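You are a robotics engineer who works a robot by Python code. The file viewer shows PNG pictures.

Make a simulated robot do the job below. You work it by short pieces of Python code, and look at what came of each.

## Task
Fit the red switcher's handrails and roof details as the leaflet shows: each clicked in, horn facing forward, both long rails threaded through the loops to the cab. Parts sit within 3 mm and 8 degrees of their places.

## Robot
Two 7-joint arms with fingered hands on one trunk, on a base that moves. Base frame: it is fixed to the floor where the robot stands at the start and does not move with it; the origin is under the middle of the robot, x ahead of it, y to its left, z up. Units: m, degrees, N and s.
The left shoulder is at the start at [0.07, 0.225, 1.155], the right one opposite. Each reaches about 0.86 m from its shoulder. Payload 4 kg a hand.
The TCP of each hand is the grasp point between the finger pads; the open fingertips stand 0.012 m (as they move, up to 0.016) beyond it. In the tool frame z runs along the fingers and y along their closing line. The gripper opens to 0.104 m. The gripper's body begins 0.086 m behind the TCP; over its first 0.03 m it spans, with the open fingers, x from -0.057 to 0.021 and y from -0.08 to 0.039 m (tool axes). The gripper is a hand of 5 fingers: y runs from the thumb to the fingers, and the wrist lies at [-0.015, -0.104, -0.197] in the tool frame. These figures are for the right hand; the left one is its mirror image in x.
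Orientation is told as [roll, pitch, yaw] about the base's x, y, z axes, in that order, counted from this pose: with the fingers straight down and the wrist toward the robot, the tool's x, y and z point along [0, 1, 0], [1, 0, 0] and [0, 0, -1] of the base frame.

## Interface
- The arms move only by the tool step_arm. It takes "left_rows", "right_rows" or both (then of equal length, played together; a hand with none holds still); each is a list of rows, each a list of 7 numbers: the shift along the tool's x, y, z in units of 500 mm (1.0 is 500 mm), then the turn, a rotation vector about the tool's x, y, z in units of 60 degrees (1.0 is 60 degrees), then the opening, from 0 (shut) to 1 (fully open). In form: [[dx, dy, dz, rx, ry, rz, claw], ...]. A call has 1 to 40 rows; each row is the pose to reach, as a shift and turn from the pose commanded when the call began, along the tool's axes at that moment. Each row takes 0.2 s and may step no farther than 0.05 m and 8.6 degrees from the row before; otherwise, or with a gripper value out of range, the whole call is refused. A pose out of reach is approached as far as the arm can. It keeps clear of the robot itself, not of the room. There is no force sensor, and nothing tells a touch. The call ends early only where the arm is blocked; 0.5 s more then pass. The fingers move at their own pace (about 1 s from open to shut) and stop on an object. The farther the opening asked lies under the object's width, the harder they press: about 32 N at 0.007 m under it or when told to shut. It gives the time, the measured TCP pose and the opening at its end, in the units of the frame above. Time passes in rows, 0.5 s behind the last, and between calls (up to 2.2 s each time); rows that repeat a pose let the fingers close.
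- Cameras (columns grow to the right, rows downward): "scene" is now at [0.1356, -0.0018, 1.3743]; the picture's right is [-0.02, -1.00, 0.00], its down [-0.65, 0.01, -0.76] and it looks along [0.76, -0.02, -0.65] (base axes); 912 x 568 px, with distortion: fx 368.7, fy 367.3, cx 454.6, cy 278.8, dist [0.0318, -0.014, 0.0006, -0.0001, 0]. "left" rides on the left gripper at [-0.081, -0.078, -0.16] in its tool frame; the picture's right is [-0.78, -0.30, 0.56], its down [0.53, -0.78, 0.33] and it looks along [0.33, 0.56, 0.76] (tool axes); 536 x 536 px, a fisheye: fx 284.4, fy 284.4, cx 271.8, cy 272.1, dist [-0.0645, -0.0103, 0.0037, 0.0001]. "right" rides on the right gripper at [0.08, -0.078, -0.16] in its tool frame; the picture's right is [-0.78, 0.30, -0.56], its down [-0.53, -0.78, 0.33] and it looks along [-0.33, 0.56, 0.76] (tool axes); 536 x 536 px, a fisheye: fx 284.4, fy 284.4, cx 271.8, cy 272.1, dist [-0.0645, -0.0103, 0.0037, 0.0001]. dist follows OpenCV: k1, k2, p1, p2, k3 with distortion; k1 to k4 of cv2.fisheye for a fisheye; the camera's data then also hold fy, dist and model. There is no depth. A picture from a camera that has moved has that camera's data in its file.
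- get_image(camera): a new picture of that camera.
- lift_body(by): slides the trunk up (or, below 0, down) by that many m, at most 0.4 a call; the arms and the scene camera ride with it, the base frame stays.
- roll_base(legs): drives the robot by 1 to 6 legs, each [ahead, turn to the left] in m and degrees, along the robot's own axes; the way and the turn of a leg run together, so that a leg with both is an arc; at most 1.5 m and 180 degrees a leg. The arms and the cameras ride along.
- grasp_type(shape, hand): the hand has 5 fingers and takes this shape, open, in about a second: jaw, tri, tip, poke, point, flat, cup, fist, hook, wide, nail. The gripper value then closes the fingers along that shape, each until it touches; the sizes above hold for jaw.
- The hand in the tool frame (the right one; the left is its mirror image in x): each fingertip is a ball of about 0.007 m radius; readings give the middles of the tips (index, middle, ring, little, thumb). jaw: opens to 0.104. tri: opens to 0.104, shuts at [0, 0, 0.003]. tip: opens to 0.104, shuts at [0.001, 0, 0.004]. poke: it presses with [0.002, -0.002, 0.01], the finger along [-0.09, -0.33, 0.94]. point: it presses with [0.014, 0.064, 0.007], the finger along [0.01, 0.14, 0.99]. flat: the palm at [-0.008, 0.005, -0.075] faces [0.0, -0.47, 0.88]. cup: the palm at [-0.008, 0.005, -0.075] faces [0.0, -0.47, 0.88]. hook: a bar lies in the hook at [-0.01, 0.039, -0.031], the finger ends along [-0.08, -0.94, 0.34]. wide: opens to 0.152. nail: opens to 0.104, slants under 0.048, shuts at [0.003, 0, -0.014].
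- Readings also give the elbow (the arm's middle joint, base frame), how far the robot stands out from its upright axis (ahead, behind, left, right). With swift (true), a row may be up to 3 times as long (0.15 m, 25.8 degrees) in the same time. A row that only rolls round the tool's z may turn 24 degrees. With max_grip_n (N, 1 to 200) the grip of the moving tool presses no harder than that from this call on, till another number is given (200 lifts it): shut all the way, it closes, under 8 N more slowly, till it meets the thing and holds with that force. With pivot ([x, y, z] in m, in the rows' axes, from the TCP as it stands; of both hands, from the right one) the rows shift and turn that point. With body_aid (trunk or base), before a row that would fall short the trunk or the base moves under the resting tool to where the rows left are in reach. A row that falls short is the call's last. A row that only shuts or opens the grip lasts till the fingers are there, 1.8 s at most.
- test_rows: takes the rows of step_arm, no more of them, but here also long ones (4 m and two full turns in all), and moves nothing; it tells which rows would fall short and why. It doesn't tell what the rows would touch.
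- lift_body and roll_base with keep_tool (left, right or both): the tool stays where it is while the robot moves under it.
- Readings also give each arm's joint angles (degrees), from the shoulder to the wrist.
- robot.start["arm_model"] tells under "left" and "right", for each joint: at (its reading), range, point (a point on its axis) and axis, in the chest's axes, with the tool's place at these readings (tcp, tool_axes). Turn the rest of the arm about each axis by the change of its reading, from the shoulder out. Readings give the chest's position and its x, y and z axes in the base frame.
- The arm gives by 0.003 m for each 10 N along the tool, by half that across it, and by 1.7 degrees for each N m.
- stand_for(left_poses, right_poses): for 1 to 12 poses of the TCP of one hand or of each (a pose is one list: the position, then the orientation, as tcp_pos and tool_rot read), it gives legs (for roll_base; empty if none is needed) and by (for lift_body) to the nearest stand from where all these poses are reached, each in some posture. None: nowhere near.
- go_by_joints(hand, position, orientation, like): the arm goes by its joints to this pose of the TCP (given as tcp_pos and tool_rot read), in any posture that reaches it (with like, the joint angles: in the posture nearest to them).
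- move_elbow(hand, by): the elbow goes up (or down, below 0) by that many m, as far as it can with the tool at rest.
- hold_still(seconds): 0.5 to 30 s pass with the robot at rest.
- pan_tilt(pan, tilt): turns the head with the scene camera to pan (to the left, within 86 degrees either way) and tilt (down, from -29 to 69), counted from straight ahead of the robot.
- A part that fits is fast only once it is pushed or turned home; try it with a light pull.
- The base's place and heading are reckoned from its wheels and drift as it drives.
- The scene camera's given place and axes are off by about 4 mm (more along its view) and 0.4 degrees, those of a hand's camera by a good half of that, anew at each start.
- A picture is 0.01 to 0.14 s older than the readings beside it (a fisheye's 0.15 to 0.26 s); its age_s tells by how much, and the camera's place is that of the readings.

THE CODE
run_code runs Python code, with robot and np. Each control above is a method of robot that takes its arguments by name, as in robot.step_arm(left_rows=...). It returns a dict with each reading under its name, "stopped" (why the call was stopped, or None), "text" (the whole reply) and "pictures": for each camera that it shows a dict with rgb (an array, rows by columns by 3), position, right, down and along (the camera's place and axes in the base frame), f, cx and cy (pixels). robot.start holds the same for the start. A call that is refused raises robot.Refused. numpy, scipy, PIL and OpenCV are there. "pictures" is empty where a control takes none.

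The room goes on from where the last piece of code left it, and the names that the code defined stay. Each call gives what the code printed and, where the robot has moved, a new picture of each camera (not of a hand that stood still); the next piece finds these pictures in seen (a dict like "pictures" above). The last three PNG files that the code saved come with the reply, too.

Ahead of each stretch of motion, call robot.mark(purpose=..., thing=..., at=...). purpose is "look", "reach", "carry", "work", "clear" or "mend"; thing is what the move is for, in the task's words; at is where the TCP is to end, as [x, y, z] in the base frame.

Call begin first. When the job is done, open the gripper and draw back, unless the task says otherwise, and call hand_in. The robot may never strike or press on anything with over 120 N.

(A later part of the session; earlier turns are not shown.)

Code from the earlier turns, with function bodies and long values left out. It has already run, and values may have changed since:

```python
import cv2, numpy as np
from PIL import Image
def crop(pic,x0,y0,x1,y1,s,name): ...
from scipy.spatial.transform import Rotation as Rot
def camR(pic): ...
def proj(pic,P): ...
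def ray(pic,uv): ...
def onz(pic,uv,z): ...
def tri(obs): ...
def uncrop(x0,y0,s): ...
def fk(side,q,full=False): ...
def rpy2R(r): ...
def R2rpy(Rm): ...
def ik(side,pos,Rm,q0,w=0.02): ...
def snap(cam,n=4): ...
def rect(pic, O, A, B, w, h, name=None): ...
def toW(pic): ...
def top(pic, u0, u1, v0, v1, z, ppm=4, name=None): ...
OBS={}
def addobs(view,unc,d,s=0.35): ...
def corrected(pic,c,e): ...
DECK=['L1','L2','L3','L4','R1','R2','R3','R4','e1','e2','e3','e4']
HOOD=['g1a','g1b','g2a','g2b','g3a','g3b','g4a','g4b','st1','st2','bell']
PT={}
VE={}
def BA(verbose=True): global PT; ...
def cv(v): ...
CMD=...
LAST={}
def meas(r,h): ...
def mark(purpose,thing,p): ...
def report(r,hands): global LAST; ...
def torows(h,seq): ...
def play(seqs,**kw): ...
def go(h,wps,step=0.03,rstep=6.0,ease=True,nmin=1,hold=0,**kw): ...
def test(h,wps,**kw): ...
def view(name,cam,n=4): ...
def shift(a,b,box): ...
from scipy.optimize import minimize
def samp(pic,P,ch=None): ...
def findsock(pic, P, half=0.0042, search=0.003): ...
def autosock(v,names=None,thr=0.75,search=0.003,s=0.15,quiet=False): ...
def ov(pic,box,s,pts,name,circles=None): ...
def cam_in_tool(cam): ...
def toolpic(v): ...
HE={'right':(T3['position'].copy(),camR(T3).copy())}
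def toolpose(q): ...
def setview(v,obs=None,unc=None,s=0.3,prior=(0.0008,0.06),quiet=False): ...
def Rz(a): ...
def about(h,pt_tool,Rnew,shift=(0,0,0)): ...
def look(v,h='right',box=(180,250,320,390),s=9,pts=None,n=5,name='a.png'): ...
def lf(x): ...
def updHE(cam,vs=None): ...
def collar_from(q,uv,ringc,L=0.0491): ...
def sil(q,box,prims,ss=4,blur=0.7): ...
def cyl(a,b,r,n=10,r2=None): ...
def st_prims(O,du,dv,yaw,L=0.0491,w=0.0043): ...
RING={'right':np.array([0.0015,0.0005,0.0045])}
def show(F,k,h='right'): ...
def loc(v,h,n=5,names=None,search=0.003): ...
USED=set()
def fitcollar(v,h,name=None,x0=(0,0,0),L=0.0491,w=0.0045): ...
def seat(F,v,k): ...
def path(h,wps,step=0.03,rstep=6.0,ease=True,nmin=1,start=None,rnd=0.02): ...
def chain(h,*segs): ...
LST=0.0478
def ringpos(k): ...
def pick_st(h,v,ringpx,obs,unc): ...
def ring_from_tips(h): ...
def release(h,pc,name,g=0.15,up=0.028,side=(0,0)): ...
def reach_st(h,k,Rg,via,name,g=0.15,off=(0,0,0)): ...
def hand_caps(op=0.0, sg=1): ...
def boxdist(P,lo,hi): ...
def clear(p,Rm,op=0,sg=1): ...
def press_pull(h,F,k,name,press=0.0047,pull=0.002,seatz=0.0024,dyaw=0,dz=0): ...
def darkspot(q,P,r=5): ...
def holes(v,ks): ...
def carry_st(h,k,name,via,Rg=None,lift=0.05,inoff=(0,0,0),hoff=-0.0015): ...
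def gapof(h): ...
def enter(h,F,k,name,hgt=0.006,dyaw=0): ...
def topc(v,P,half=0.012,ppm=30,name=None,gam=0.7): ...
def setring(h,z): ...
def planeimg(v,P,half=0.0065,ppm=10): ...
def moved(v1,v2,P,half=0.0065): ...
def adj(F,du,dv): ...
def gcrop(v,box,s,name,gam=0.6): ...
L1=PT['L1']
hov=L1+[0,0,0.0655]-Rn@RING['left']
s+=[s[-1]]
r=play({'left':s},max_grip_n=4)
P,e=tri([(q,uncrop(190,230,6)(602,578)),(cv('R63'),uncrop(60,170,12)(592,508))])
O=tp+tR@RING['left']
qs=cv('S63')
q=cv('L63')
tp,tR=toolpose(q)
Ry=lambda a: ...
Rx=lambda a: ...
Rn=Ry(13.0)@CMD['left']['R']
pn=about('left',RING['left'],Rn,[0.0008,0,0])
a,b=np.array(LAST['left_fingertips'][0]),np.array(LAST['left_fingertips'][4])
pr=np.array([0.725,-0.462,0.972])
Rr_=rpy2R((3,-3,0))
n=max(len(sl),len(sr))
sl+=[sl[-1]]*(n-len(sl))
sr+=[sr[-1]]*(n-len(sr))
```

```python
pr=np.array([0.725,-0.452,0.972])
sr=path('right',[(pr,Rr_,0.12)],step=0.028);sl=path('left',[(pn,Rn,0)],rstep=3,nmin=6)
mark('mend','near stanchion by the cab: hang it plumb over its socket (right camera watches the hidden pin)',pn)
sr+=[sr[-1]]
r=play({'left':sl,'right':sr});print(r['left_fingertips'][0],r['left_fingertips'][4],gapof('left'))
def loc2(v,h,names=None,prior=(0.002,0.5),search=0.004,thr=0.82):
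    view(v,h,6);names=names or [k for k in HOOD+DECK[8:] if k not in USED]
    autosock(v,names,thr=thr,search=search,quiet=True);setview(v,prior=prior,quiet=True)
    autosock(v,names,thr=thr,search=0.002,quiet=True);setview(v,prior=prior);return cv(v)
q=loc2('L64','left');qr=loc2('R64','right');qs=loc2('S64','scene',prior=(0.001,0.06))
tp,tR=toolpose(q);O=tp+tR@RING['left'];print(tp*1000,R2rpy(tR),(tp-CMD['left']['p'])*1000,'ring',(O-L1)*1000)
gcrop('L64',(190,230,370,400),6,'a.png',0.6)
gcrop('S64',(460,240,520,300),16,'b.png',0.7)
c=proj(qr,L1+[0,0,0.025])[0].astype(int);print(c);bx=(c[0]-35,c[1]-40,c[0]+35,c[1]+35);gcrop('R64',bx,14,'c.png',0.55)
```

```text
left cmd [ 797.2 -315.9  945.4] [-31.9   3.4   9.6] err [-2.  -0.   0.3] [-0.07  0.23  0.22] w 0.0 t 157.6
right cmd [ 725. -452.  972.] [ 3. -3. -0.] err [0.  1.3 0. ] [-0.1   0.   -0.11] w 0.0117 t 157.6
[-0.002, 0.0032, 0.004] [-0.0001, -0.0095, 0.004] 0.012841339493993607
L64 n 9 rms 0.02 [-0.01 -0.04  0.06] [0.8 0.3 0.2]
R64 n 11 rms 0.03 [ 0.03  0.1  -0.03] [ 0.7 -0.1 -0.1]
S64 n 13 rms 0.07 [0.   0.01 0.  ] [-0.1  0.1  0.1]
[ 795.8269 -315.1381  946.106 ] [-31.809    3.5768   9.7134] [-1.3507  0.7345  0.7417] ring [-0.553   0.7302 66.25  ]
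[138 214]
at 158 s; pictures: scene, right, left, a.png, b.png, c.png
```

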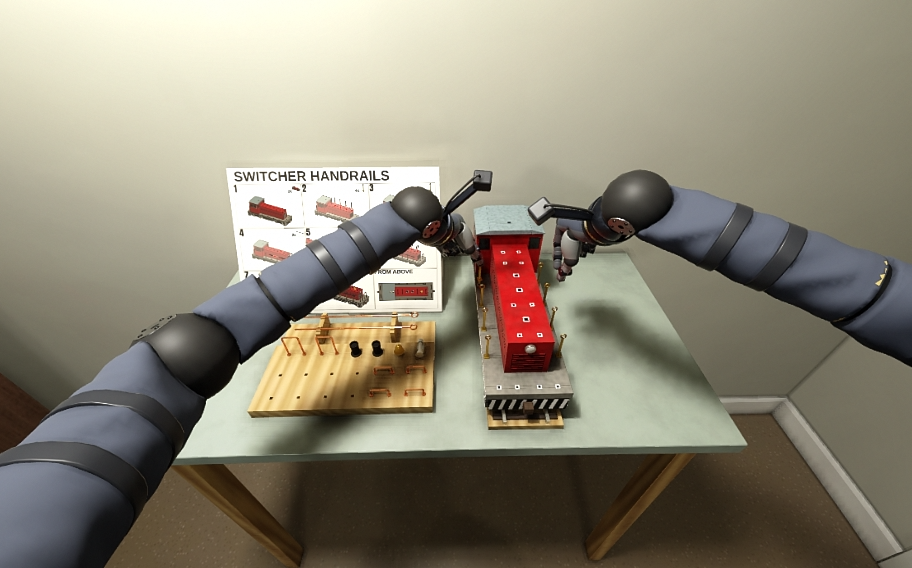

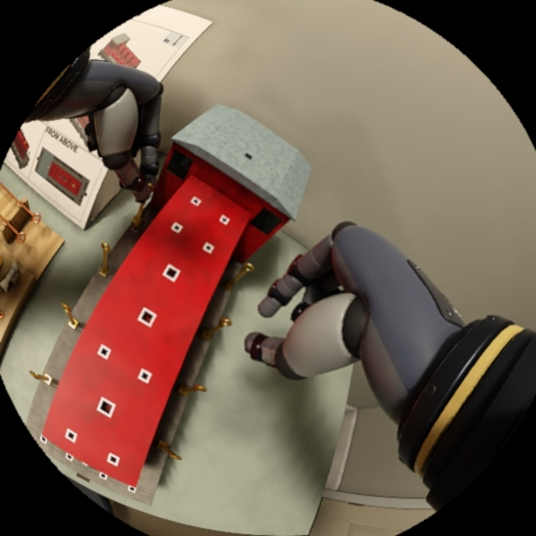

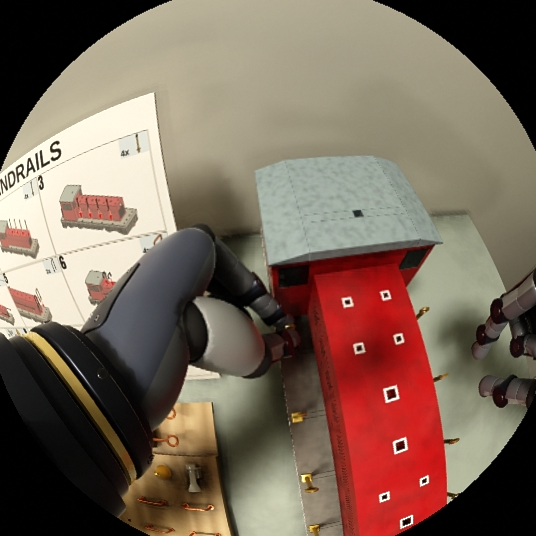

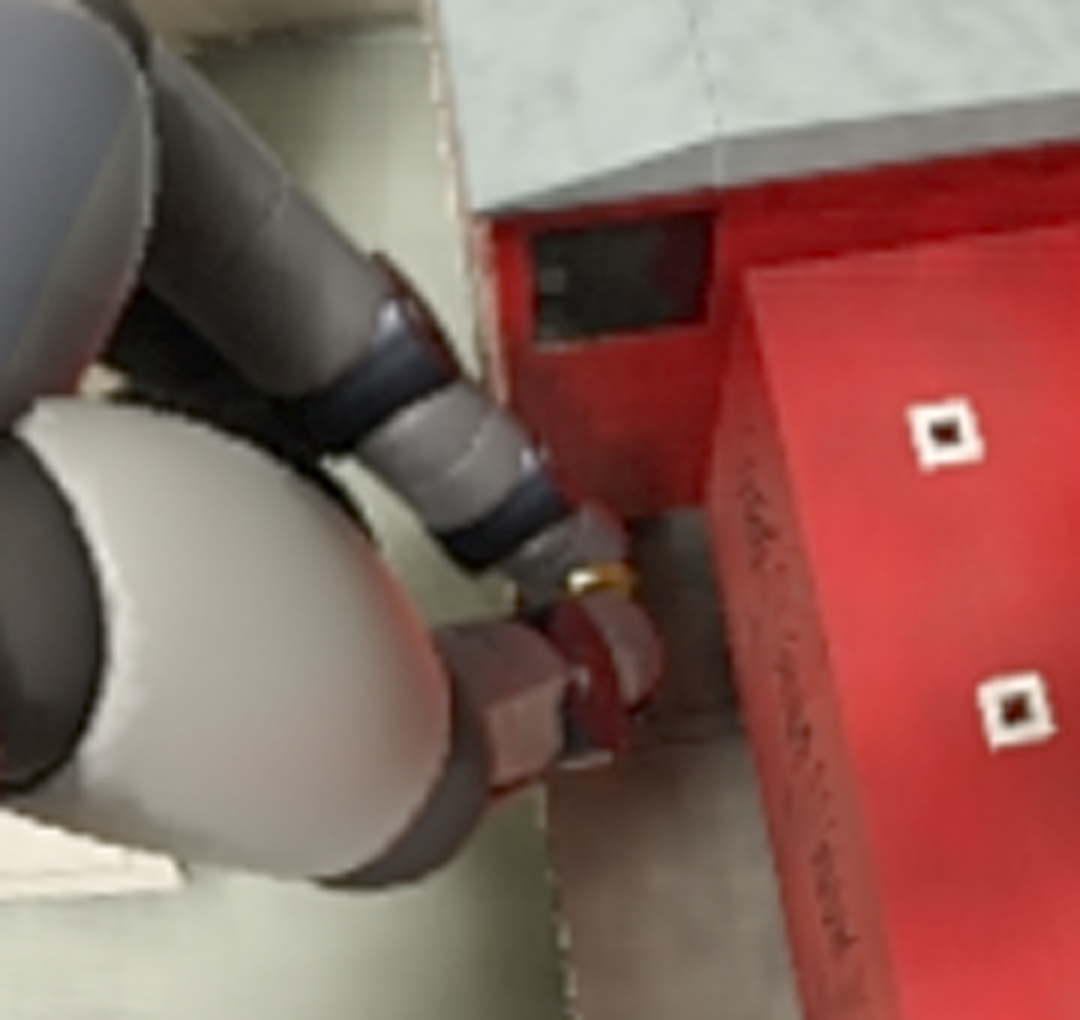

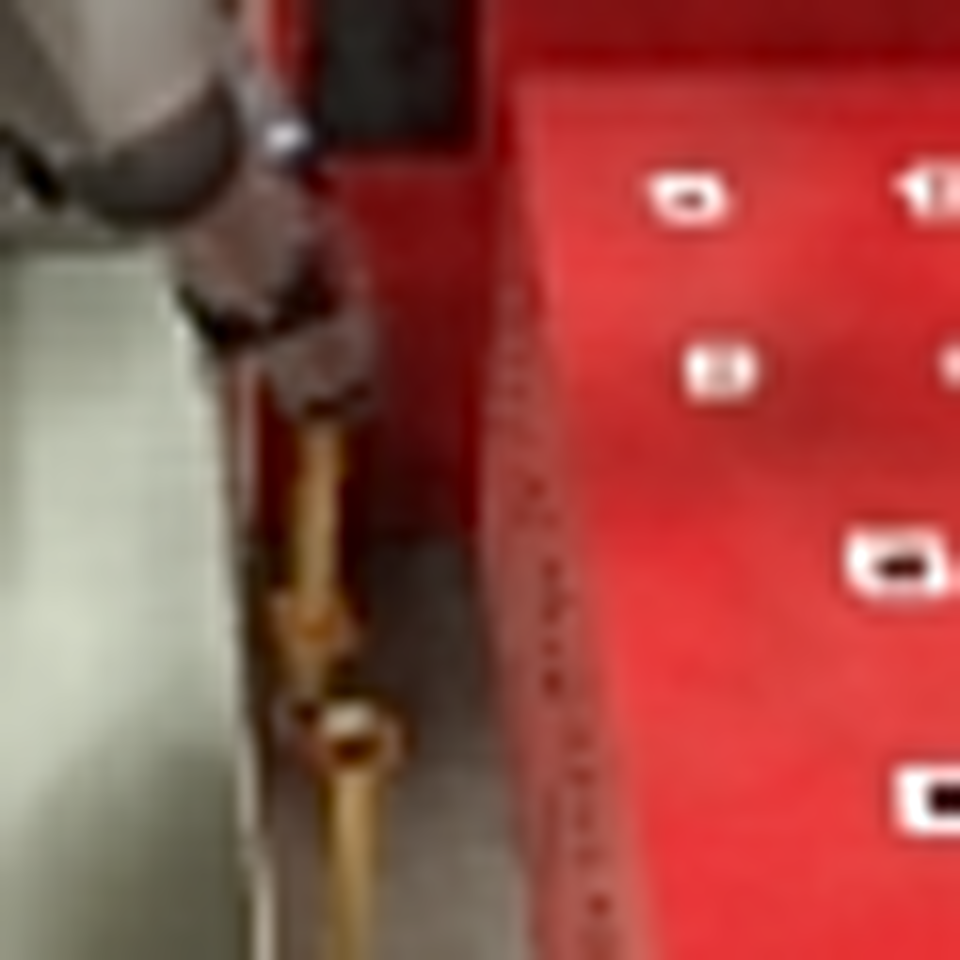

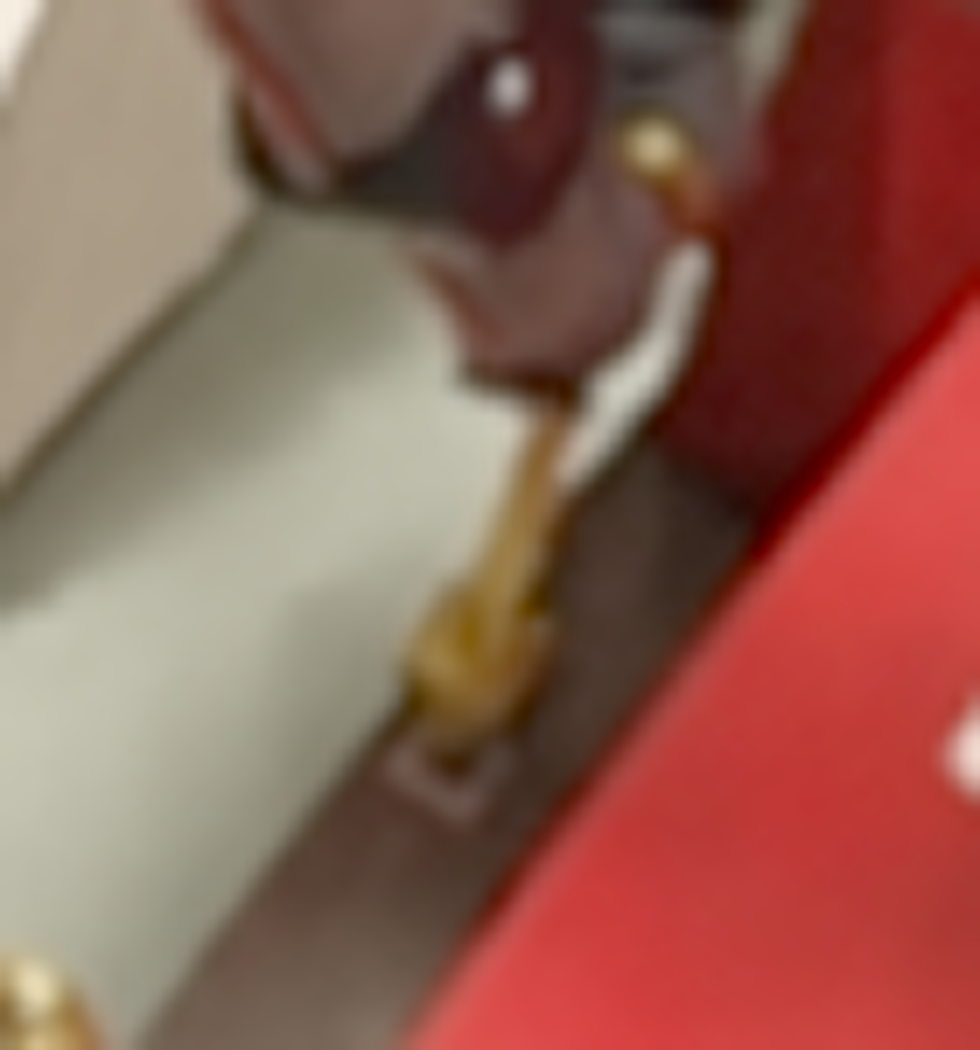

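```python
def fitcollar2(q,O,L=LST,w=0.0045,half=12,name=None,x0=(0,0,0),rad=8.5):
    c=proj(q,O+[0,0,-L])[0];box=(int(c[0])-half,int(c[1])-half,int(c[0])+half+1,int(c[1])+half+1);n=2*half+1
    I=q['f32'][box[1]:box[3],box[0]:box[2]];Y=np.minimum(I[...,1]-1.2*I[...,2],(I[...,0]-1.2*I[...,2])*0.75).clip(0,None)
    Y=np.clip(Y/np.percentile(Y,96),0,1);yy,xx=np.mgrid[:n,:n]
    def prims(x):
        pr,C,ax=st_prims(O,x[0]/1000,x[1]/1000,x[2]*5,L,w);return pr+[cyl(C,C+ax*0.0115,0.0017)],C,ax
    def cost(x):
        pr,C,ax=prims(x);S=sil(q,box,pr[:1],blur=0.9);S2=sil(q,box,pr[1:],blur=0.9);S=np.maximum(S,0.8*S2)
        cc=proj(q,C)[0]-box[:2];W=np.clip(rad-np.hypot(xx-cc[0],yy-cc[1]),0,1)
        return (W*(S-Y)**2).sum()-(W*Y*Y).sum()
    b=min((cost([a,b_,x0[2]/5]),a,b_) for a in np.arange(-4,4.1,1) for b_ in np.arange(-4,4.1,1))
    x=np.array([b[1],b[2],x0[2]/5]);r=minimize(cost,x,method='Nelder-Mead',options=dict(xatol=0.01,fatol=1e-3,initial_simplex=x+np.r_[np.zeros((1,3)),np.eye(3)*0.8]))
    x=r.x;pr,C,ax=prims(x)
    if name:
        bx=(box[0]-8,box[1]-20,box[2]+12,box[3]+4);s=16
        im=cv2.resize(np.ascontiguousarray((255*(q['f32'][bx[1]:bx[3],bx[0]:bx[2]]/255)**0.6).astype(np.uint8)),None,fx=s,fy=s,interpolation=cv2.INTER_CUBIC)
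        sq=lambda P,a: np.array([P+[i*a,j*a,0] for i in(-1,1) for j in(-1,1)])
        for P in pr+[sq(L1,0.0045),sq(L1,0.002)]: cv2.polylines(im,[cv2.convexHull(np.round(((proj(q,P)-bx[:2]+.5)*s-.5)).astype(np.int32))],True,(0,255,255),1)
        Image.fromarray(im).save(name)
    return dict(O=O,C=C,ax=ax,yaw=x[2]*5,tip=C+ax*0.009,tp=tp,tR=tR,px=proj(q,C)[0],cost=r.fun)
Fr=fitcollar2(qr,O,name='a.png');show(Fr,'L1','left')
Fs=fitcollar2(qs,O,name='b.png',half=8,rad=4.5);show(Fs,'L1','left')
P,e=tri([(qr,Fr['px']),(qs,Fs['px'])]);print((P-L1)*1000,e)
P,e=tri([(q,uncrop(190,230,6)(602,578)),(qr,uncrop(bx[0],bx[1],14)(658,152))]);print('ring top',(P-L1)*1000,e)
```

```text
ring-sock [-0.55  0.73 66.25] collar-sock [-0.8   0.42 18.45] tip-sock [-0.85  0.37  9.45] tilt [-0.3 -0.4] yaw 19.6 px [136.63 218.38] tool-cmd [-1.35  0.73  0.74] cost -65.8
ring-sock [-0.55  0.73 66.25] collar-sock [-0.03  0.52 18.45] tip-sock [0.07 0.48 9.45] tilt [ 0.6 -0.3] yaw 9.5 px [478.73 277.57] tool-cmd [-1.35  0.73  0.74] cost -21.4
[-1.04    0.4483 19.1076] [array([-0. , -0.2]), array([0.1, 0.1])]
ring top [ 0.0374 -1.8368 71.8144] [array([-0.3,  0.3]), array([ 0.3, -0. ])]
at 158 s; pictures: a.png, b.png
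```

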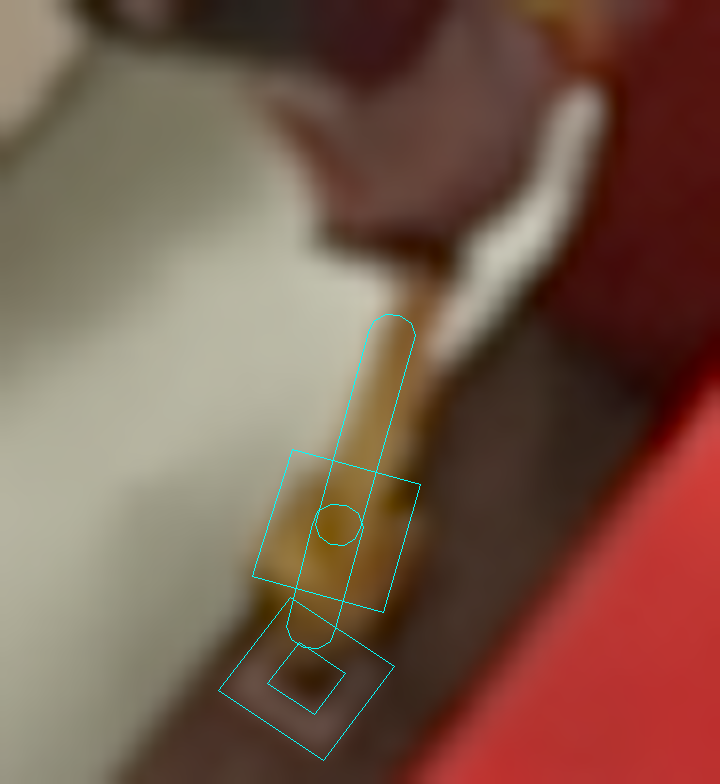

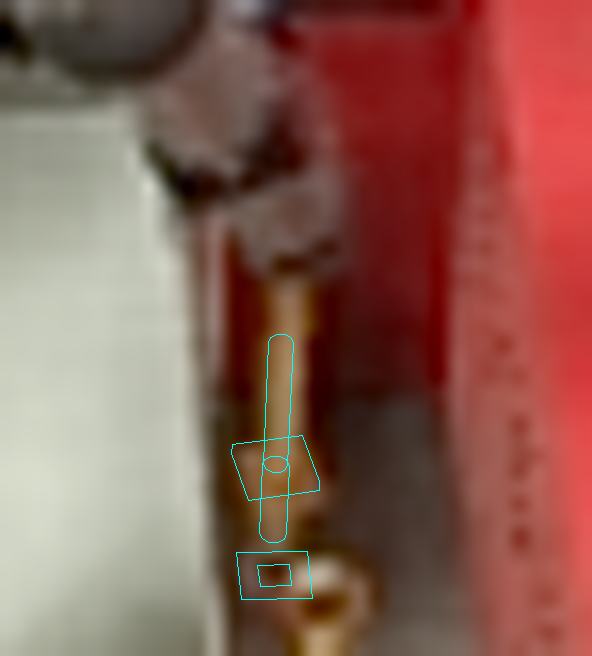

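```python
view('R64b','right',16);VE['R64b']=VE['R64'];view('L64b','left',12);VE['L64b']=VE['L64'];view('S64b','scene',16);VE['S64b']=VE['S64']
ims=[topc('R64b',L1+[-0.0005,0.0003,0.0185],half=0.011,ppm=20,gam=0.55),topc('R64b',PT['L2']+[0,0,0.002],half=0.011,ppm=20,gam=0.55)]
ims2=[topc('S64b',L1+[-0.0005,0.0003,0.0185],half=0.011,ppm=20,gam=0.55),topc('L64b',L1+[0,-0.001,0.070],half=0.011,ppm=20,gam=0.55)]
Image.fromarray(np.r_[np.concatenate(ims,1),np.concatenate(ims2,1)]).save('a.png')
```

```text
at 158 s; pictures: a.png
```

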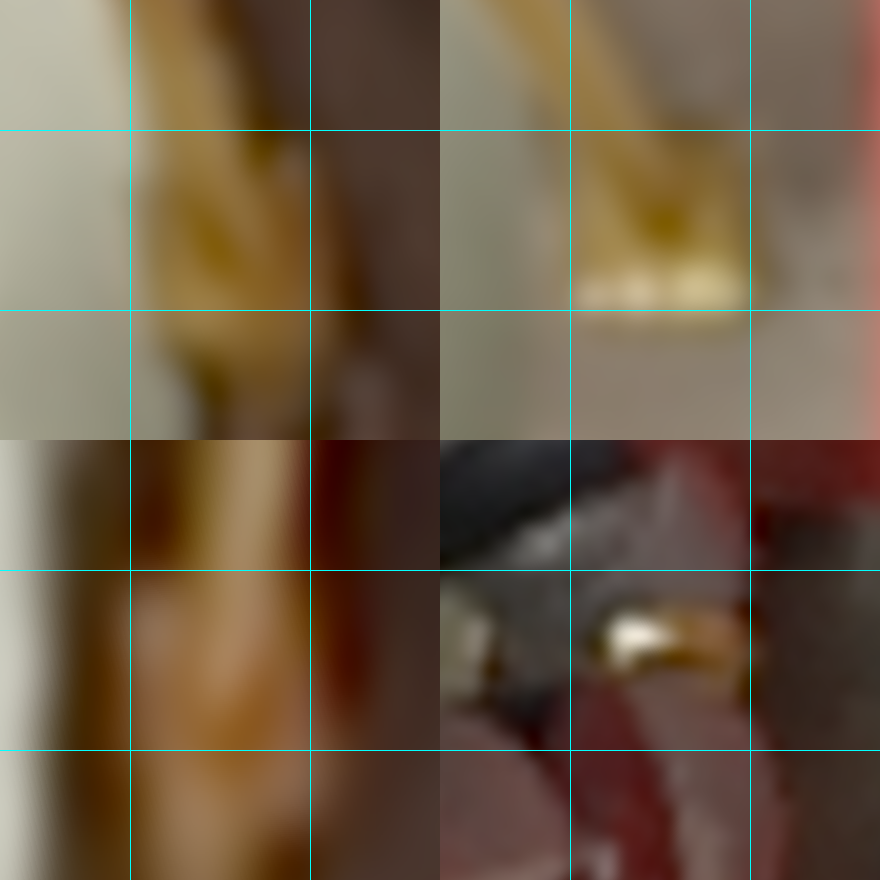

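```python
Cw=L1+np.array([-1.2,0.3,18.5])/1000;CT=tR.T@(Cw-tp);print('collar in tool',CT*1000)
Rn=Rz(-7)@Rx(-1.5)@CMD['left']['R'];pn=about('left',CT,Rn,[0.0012,-0.0003,-0.0038])
print(R2rpy(Rn),pn*1000,clear(pn,Rn,0,-1),clear(pn-[0,0,0.016],Rn,0,-1),clear(pn-[0,0,0.012],Rn,0.008,-1))
assert min(clear(pn,Rn,0,-1).values())>1.5
s=path('left',[(pn,Rn,0)],rstep=3,nmin=4);s+=[s[-1]]
mark('carry','near stanchion by the cab',pn)
r=play({'left':s});print(r['left_fingertips'][0],r['left_fingertips'][4],gapof('left'))
q=loc2('L65','left');qr=loc2('R65','right');qs=loc2('S65','scene',prior=(0.001,0.06))
tp,tR=toolpose(q);O=tp+tR@RING['left'];print(tp*1000,R2rpy(tR),(tp-CMD['left']['p'])*1000,'ring',(O-L1)*1000,'collar pred',(tp+tR@CT-L1)*1000)
Fr=fitcollar2(qr,O,name='b.png');show(Fr,'L1','left')
Fs=fitcollar2(qs,O,name='c.png',half=8,rad=4.5);show(Fs,'L1','left')
zc=(tp+tR@CT-L1)[2]
ims=[topc('R65',L1+[0,0,zc],half=0.011,ppm=20,gam=0.55),topc('R65',L1+[0,0,0.002],half=0.011,ppm=20,gam=0.55)]
ims2=[topc('S65',L1+[0,0,zc],half=0.011,ppm=20,gam=0.55),topc('L65',L1+[0,0,zc+0.052],half=0.011,ppm=20,gam=0.55)]
Image.fromarray(np.r_[np.concatenate(ims,1),np.concatenate(ims2,1)]).save('a.png')
```

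```text
collar in tool [23.5753 -0.73   44.903 ]
[-33.356    3.6077   2.4951] [ 799.0342 -315.2637  941.4357] {'cab': 4.6, 'roof': 3.8, 'roof2': 26.8, 'hood': 19.2} {'cab': 4.6, 'roof': 10.3, 'roof2': 33.5, 'hood': 19.2} {'cab': 4.6, 'roof': 8.7, 'roof2': 31.9, 'hood': 19.2}
left cmd [ 799.  -315.3  941.4] [-33.4   3.6   2.5] err [0.1 0.7 0.4] [0.05 0.09 0.  ] w 0.0 t 158.9
[-0.002, 0.0032, 0.004] [-0.0001, -0.0095, 0.004] 0.012841339493993607
L65 n 9 rms 0.03 [-0.04 -0.18 -0.36] [2.4 0.4 0.5]
R65 n 11 rms 0.05 [ 0.02  0.15 -0.06] [ 0.9  0.1 -1.4]
S65 n 12 rms 0.07 [0.01 0.   0.  ] [0.  0.1 0. ]
[ 798.8755 -313.3171  942.3133] [-33.3525   3.5885   2.8277] [-0.1587  1.9466  0.8776] ring [ 2.0667  2.8105 62.5482] collar pred [ 1.4279  1.1774 14.8241]
ring-sock [ 2.07  2.81 62.55] collar-sock [ 1.91  1.56 14.76] tip-sock [1.88 1.33 5.77] tilt [-0.2 -1.5] yaw 8.0 px [136.69 217.6 ] tool-cmd [-0.16  1.95  0.88] cost -69.2
ring-sock [ 2.07  2.81 62.55] collar-sock [ 2.21  1.96 14.76] tip-sock [2.23 1.8  5.76] tilt [ 0.2 -1. ] yaw 2.3 px [477.89 278.27] tool-cmd [-0.16  1.95  0.88] cost -22.9
at 159 s; pictures: scene, left, b.png, c.png, a.png
```

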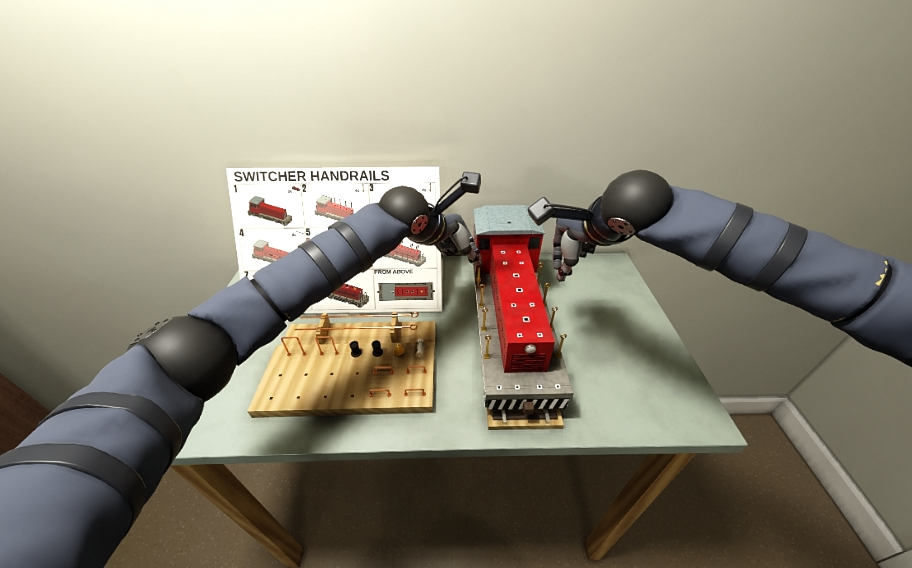

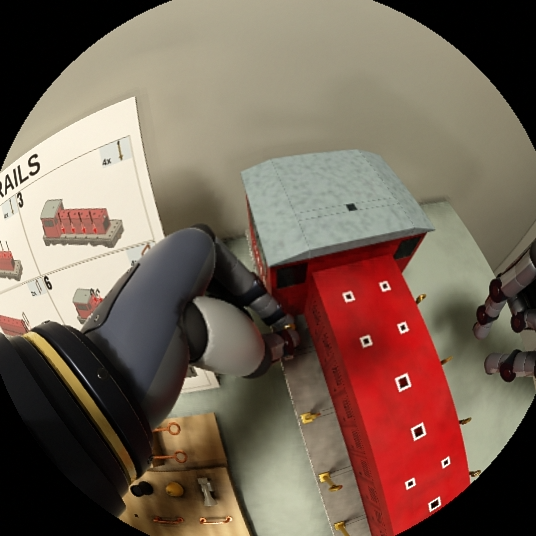

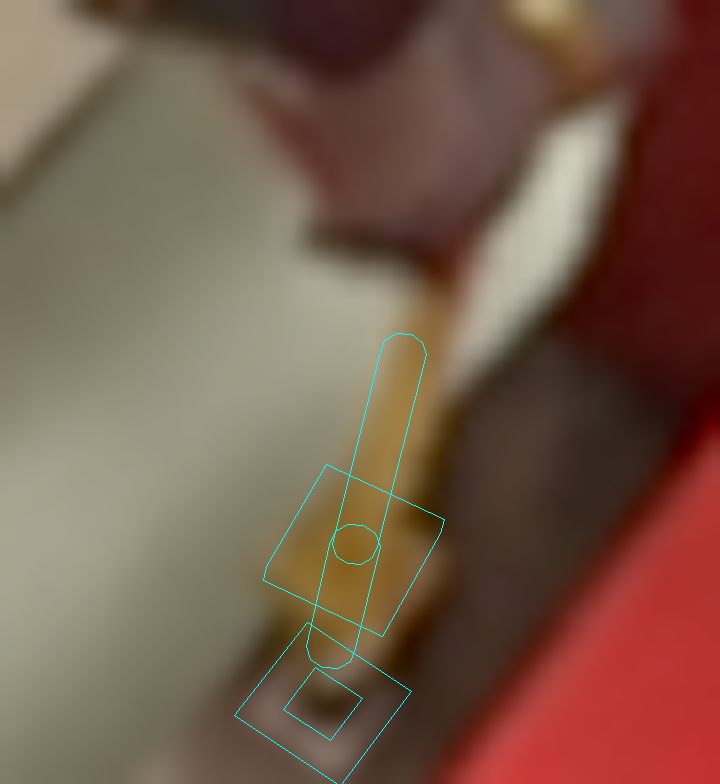

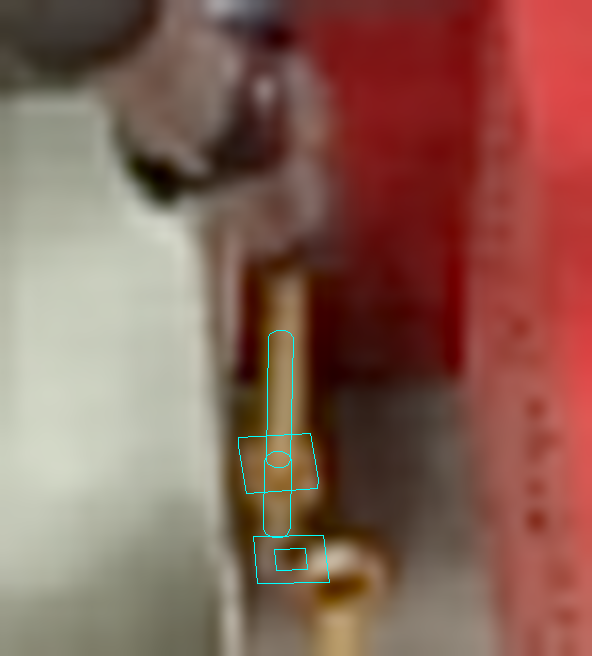

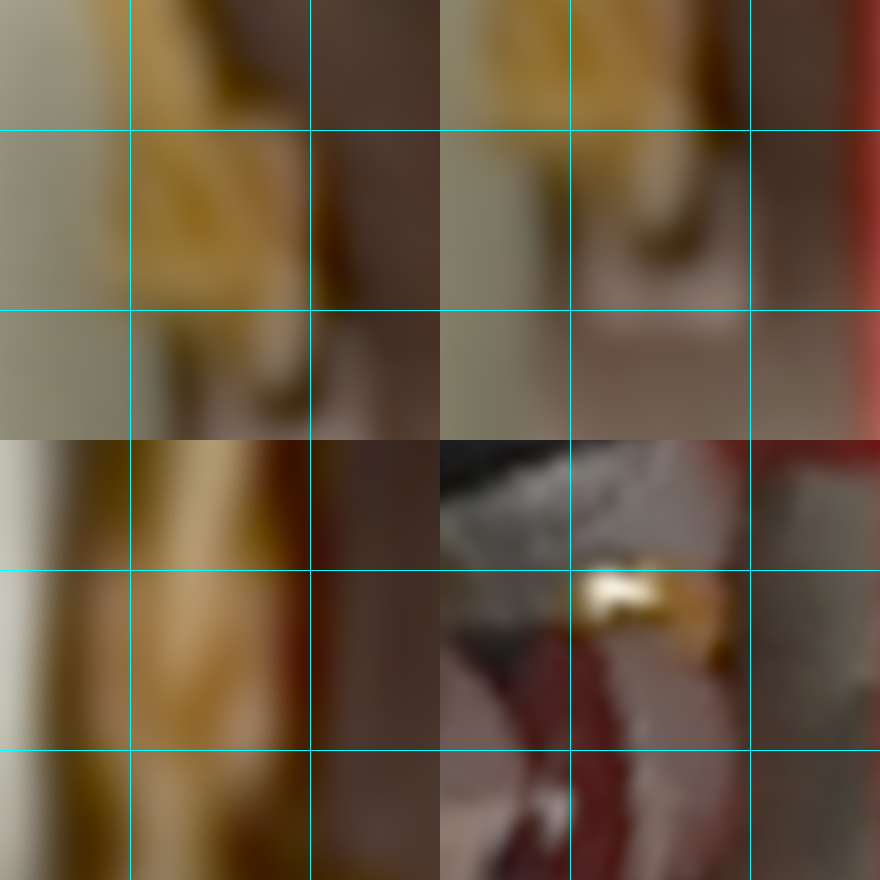

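```python
c=CMD['left'];pn=c['p']+[-0.0008,-0.0011,0];Rn=c['R']
s=[(pn+[0,0,z],Rn,0) for z in(-0.0005,-0.0012,-0.0025,-0.004,-0.0042)]
mark('carry','near stanchion by the cab',s[-1][0])
r=play({'left':s});print(r['left_fingertips'][0],r['left_fingertips'][4],gapof('left'))
def chkL1(n):
    global q,qr,qs,tp,tR,O,Fr,Fs
    q=loc2('L%d'%n,'left');qr=loc2('R%d'%n,'right');qs=loc2('S%d'%n,'scene',prior=(0.001,0.06))
    tp,tR=toolpose(q);O=tp+tR@RING['left'];print(tp*1000,R2rpy(tR),(tp-CMD['left']['p'])*1000,'ring',(O-L1)*1000,'collar pred',(tp+tR@CT-L1)*1000)
    Fr=fitcollar2(qr,O,name='b.png');show(Fr,'L1','left')
    Fs=fitcollar2(qs,O,half=8,rad=4.5);show(Fs,'L1','left')
    zc=(tp+tR@CT-L1)[2]
    ims=[topc('R%d'%n,L1+[0,0,zc],half=0.011,ppm=20,gam=0.55),topc('R%d'%n,L1+[0,0,0.0],half=0.011,ppm=20,gam=0.55)]
    ims2=[topc('S%d'%n,L1+[0,0,zc],half=0.011,ppm=20,gam=0.55),topc('L%d'%n,L1+[0,0,zc+0.052],half=0.011,ppm=20,gam=0.55)]
    Image.fromarray(np.r_[np.concatenate(ims,1),np.concatenate(ims2,1)]).save('a.png')
chkL1(66)
```

```text
left cmd [ 798.2 -316.4  937.2] [-33.4   3.6   2.5] err [-0.3  1.9  0.7] [ 0.06 -0.01  0.  ] w 0.0 t 160.2
[-0.002, 0.0032, 0.004] [-0.0001, -0.0095, 0.004] 0.012841339493993607
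L66 n 9 rms 0.03 [-0.06 -0.04  0.18] [ 1.   0.2 -0.2]
R66 n 11 rms 0.04 [ 0.02  0.11 -0.03] [ 0.9 -0.3 -1.3]
S66 n 13 rms 0.07 [0.   0.01 0.01] [0.1 0.2 0. ]
[ 797.5623 -315.2981  939.3781] [-33.2821   3.5218   2.4166] [-0.6719  1.0657  2.1424] ring [ 0.7307  0.8547 59.6051] collar pred [ 0.1332 -0.713  11.8783]
ring-sock [ 0.73  0.85 59.61] collar-sock [ 2.08  0.85 11.82] tip-sock [2.34 0.85 2.83] tilt [ 1.6 -0. ] yaw 28.6 px [136.88 219.4 ] tool-cmd [-0.67  1.07  2.14] cost -65.9
ring-sock [ 0.73  0.85 59.61] collar-sock [-0.96 -0.74 11.86] tip-sock [-1.28 -1.04  2.87] tilt [-2.  -1.9] yaw 1.0 px [479.31 280.37] tool-cmd [-0.67  1.07  2.14] cost -18.2
at 160 s; pictures: scene, b.png, a.png
```

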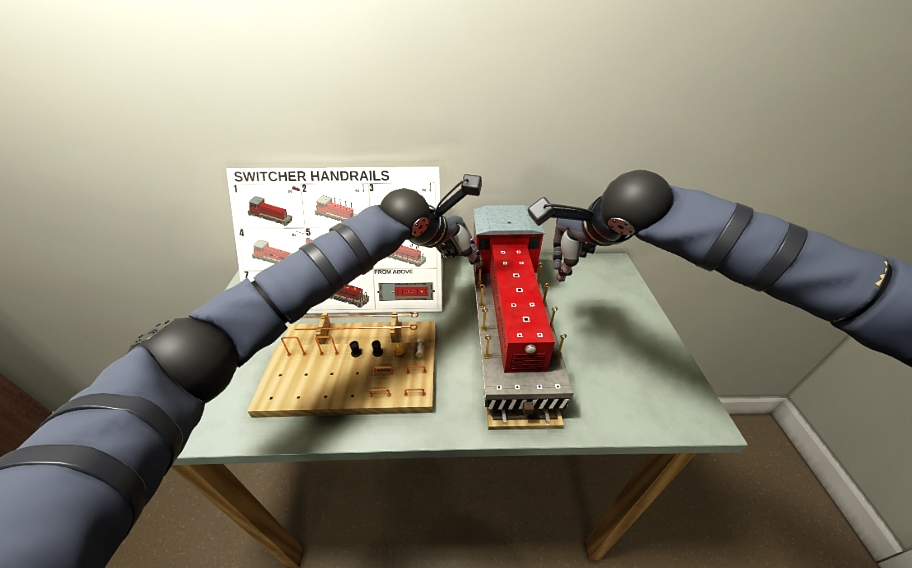

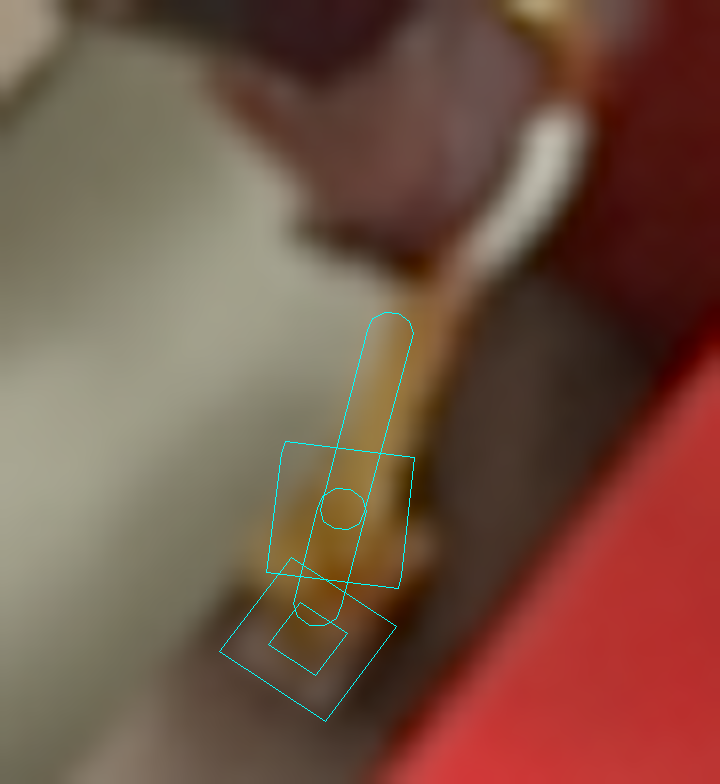

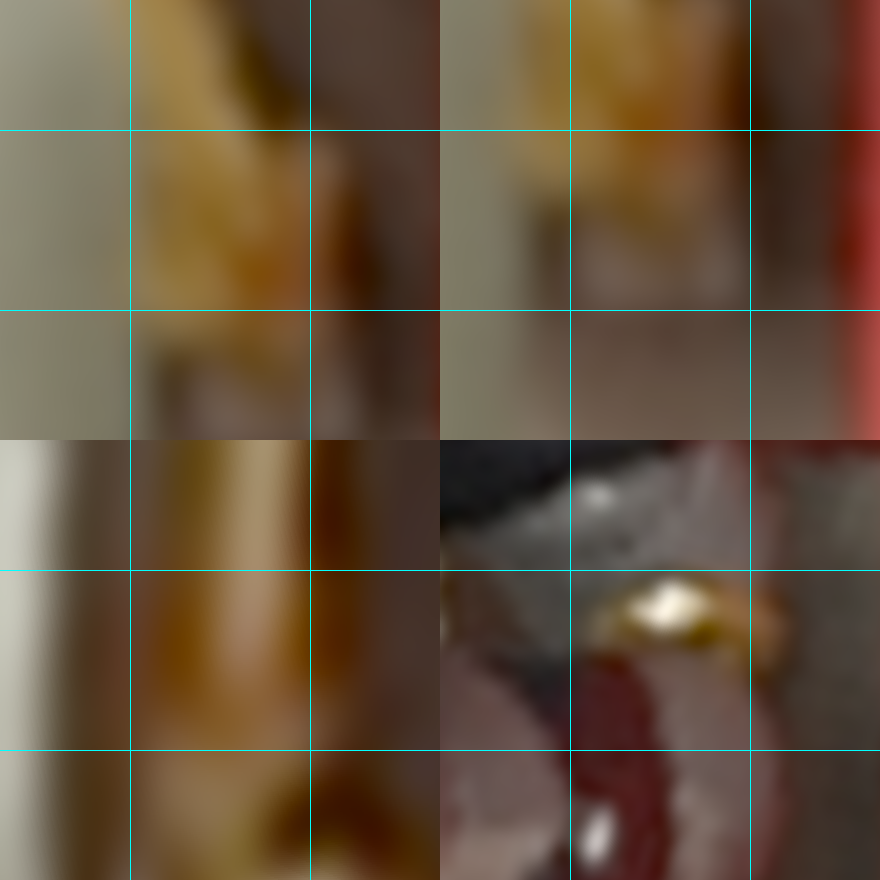

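```python
c=CMD['left'];pn=c['p']+[0.0001,0.0002,0];Rn=c['R']
s=[(pn+[0,0,z],Rn,0) for z in(-0.001,-0.0024,-0.0036,-0.0038)]
mark('carry','near stanchion by the cab',s[-1][0])
r=play({'left':s});print(r['left_fingertips'][0],r['left_fingertips'][4],gapof('left'))
chkL1(67)
```

```text
left cmd [ 798.3 -316.2  933.4] [-33.4   3.6   2.5] err [-0.3  0.   0.4] [ 0.06 -0.01 -0.1 ] w 0.0 t 161.5
[-0.0032, 0.002, 0.0043] [-0.0006, -0.0061, 0.0032] 0.008577878525602935
L67 n 9 rms 0.04 [-0.07  0.04  0.1 ] [2.1 0.8 0.2]
R67 n 11 rms 0.05 [ 0.03  0.18 -0.07] [ 0.7  0.1 -1.3]
S67 n 13 rms 0.06 [0. 0. 0.] [-0.   0.2  0.1]
[ 798.0136 -314.9145  933.8868] [-33.3316   3.6376   2.381 ] [-0.3206  1.2492  0.4511] ring [ 1.1748  1.2374 54.1231] collar pred [ 0.4818 -0.3749  6.3991]
ring-sock [ 1.17  1.24 54.12] collar-sock [ 6.27 -3.1   6.79] tip-sock [ 7.23 -3.92 -2.12] tilt [ 6.1 -5.2] yaw 17.2 px [141.09 221.38] tool-cmd [-0.32  1.25  0.45] cost -43.2
ring-sock [ 1.17  1.24 54.12] collar-sock [-11.66  -3.64   8.34] tip-sock [-14.07  -4.56  -0.28] tilt [-15.4  -5.8] yaw 37.5 px [481.06 285.17] tool-cmd [-0.32  1.25  0.45] cost -19.2
at 162 s; pictures: scene, left, b.png, a.png
```

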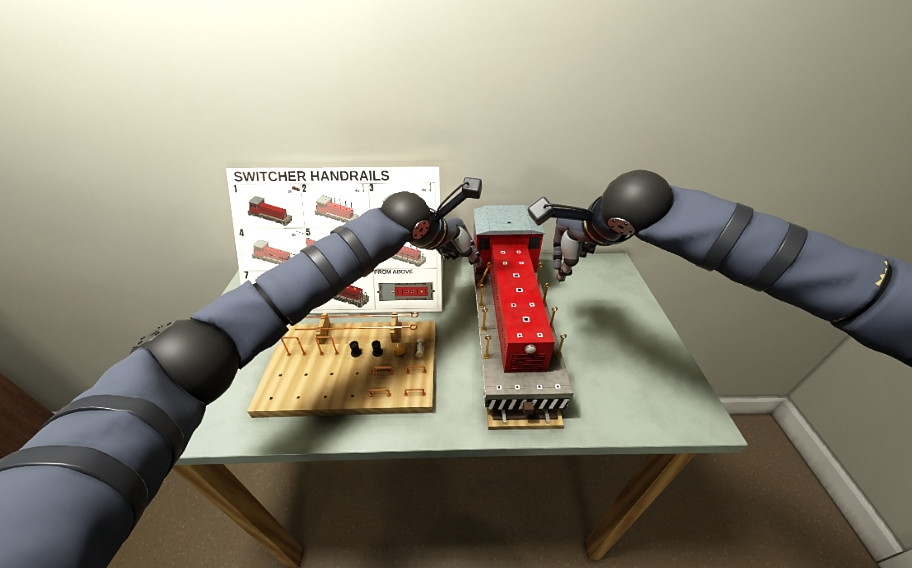

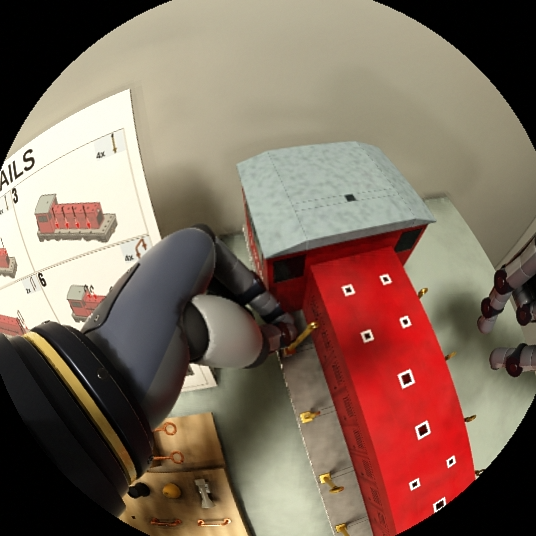

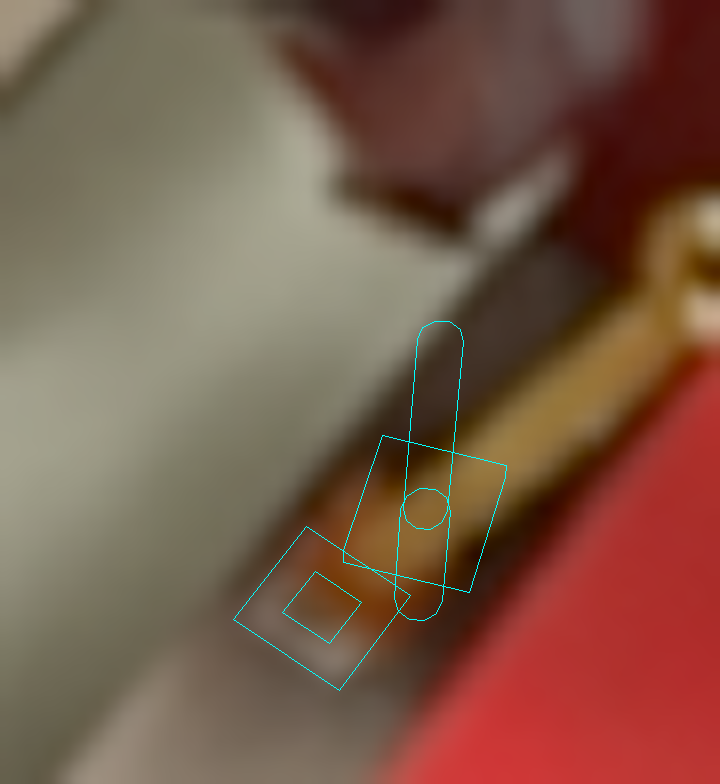

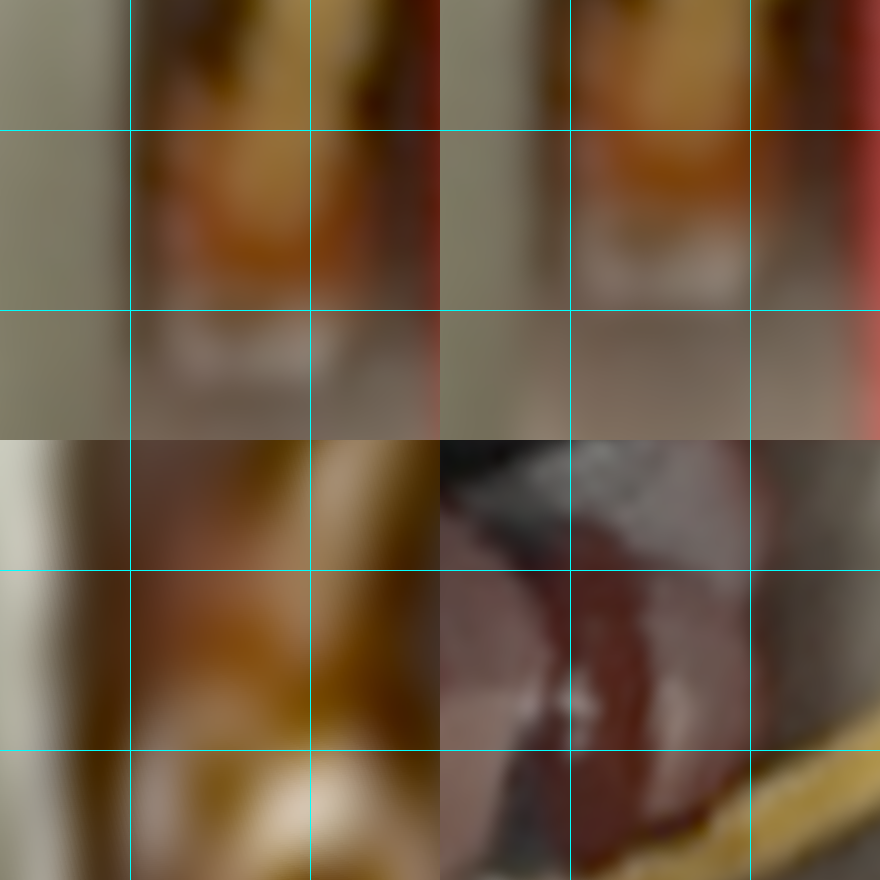

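```python
for nm,h in(('L67b','left'),('R67b','right'),('S67b','scene')):
    view(nm,h,16);VE[nm]=VE[nm[:-1]]
gcrop('L67b',(265,305,335,375),14,'a.png',0.55)
gcrop('R67b',(118,180,178,240),16,'b.png',0.55)
gcrop('S67b',(465,250,505,295),22,'c.png',0.65)
```

```text
at 162 s; pictures: a.png, b.png, c.png
```

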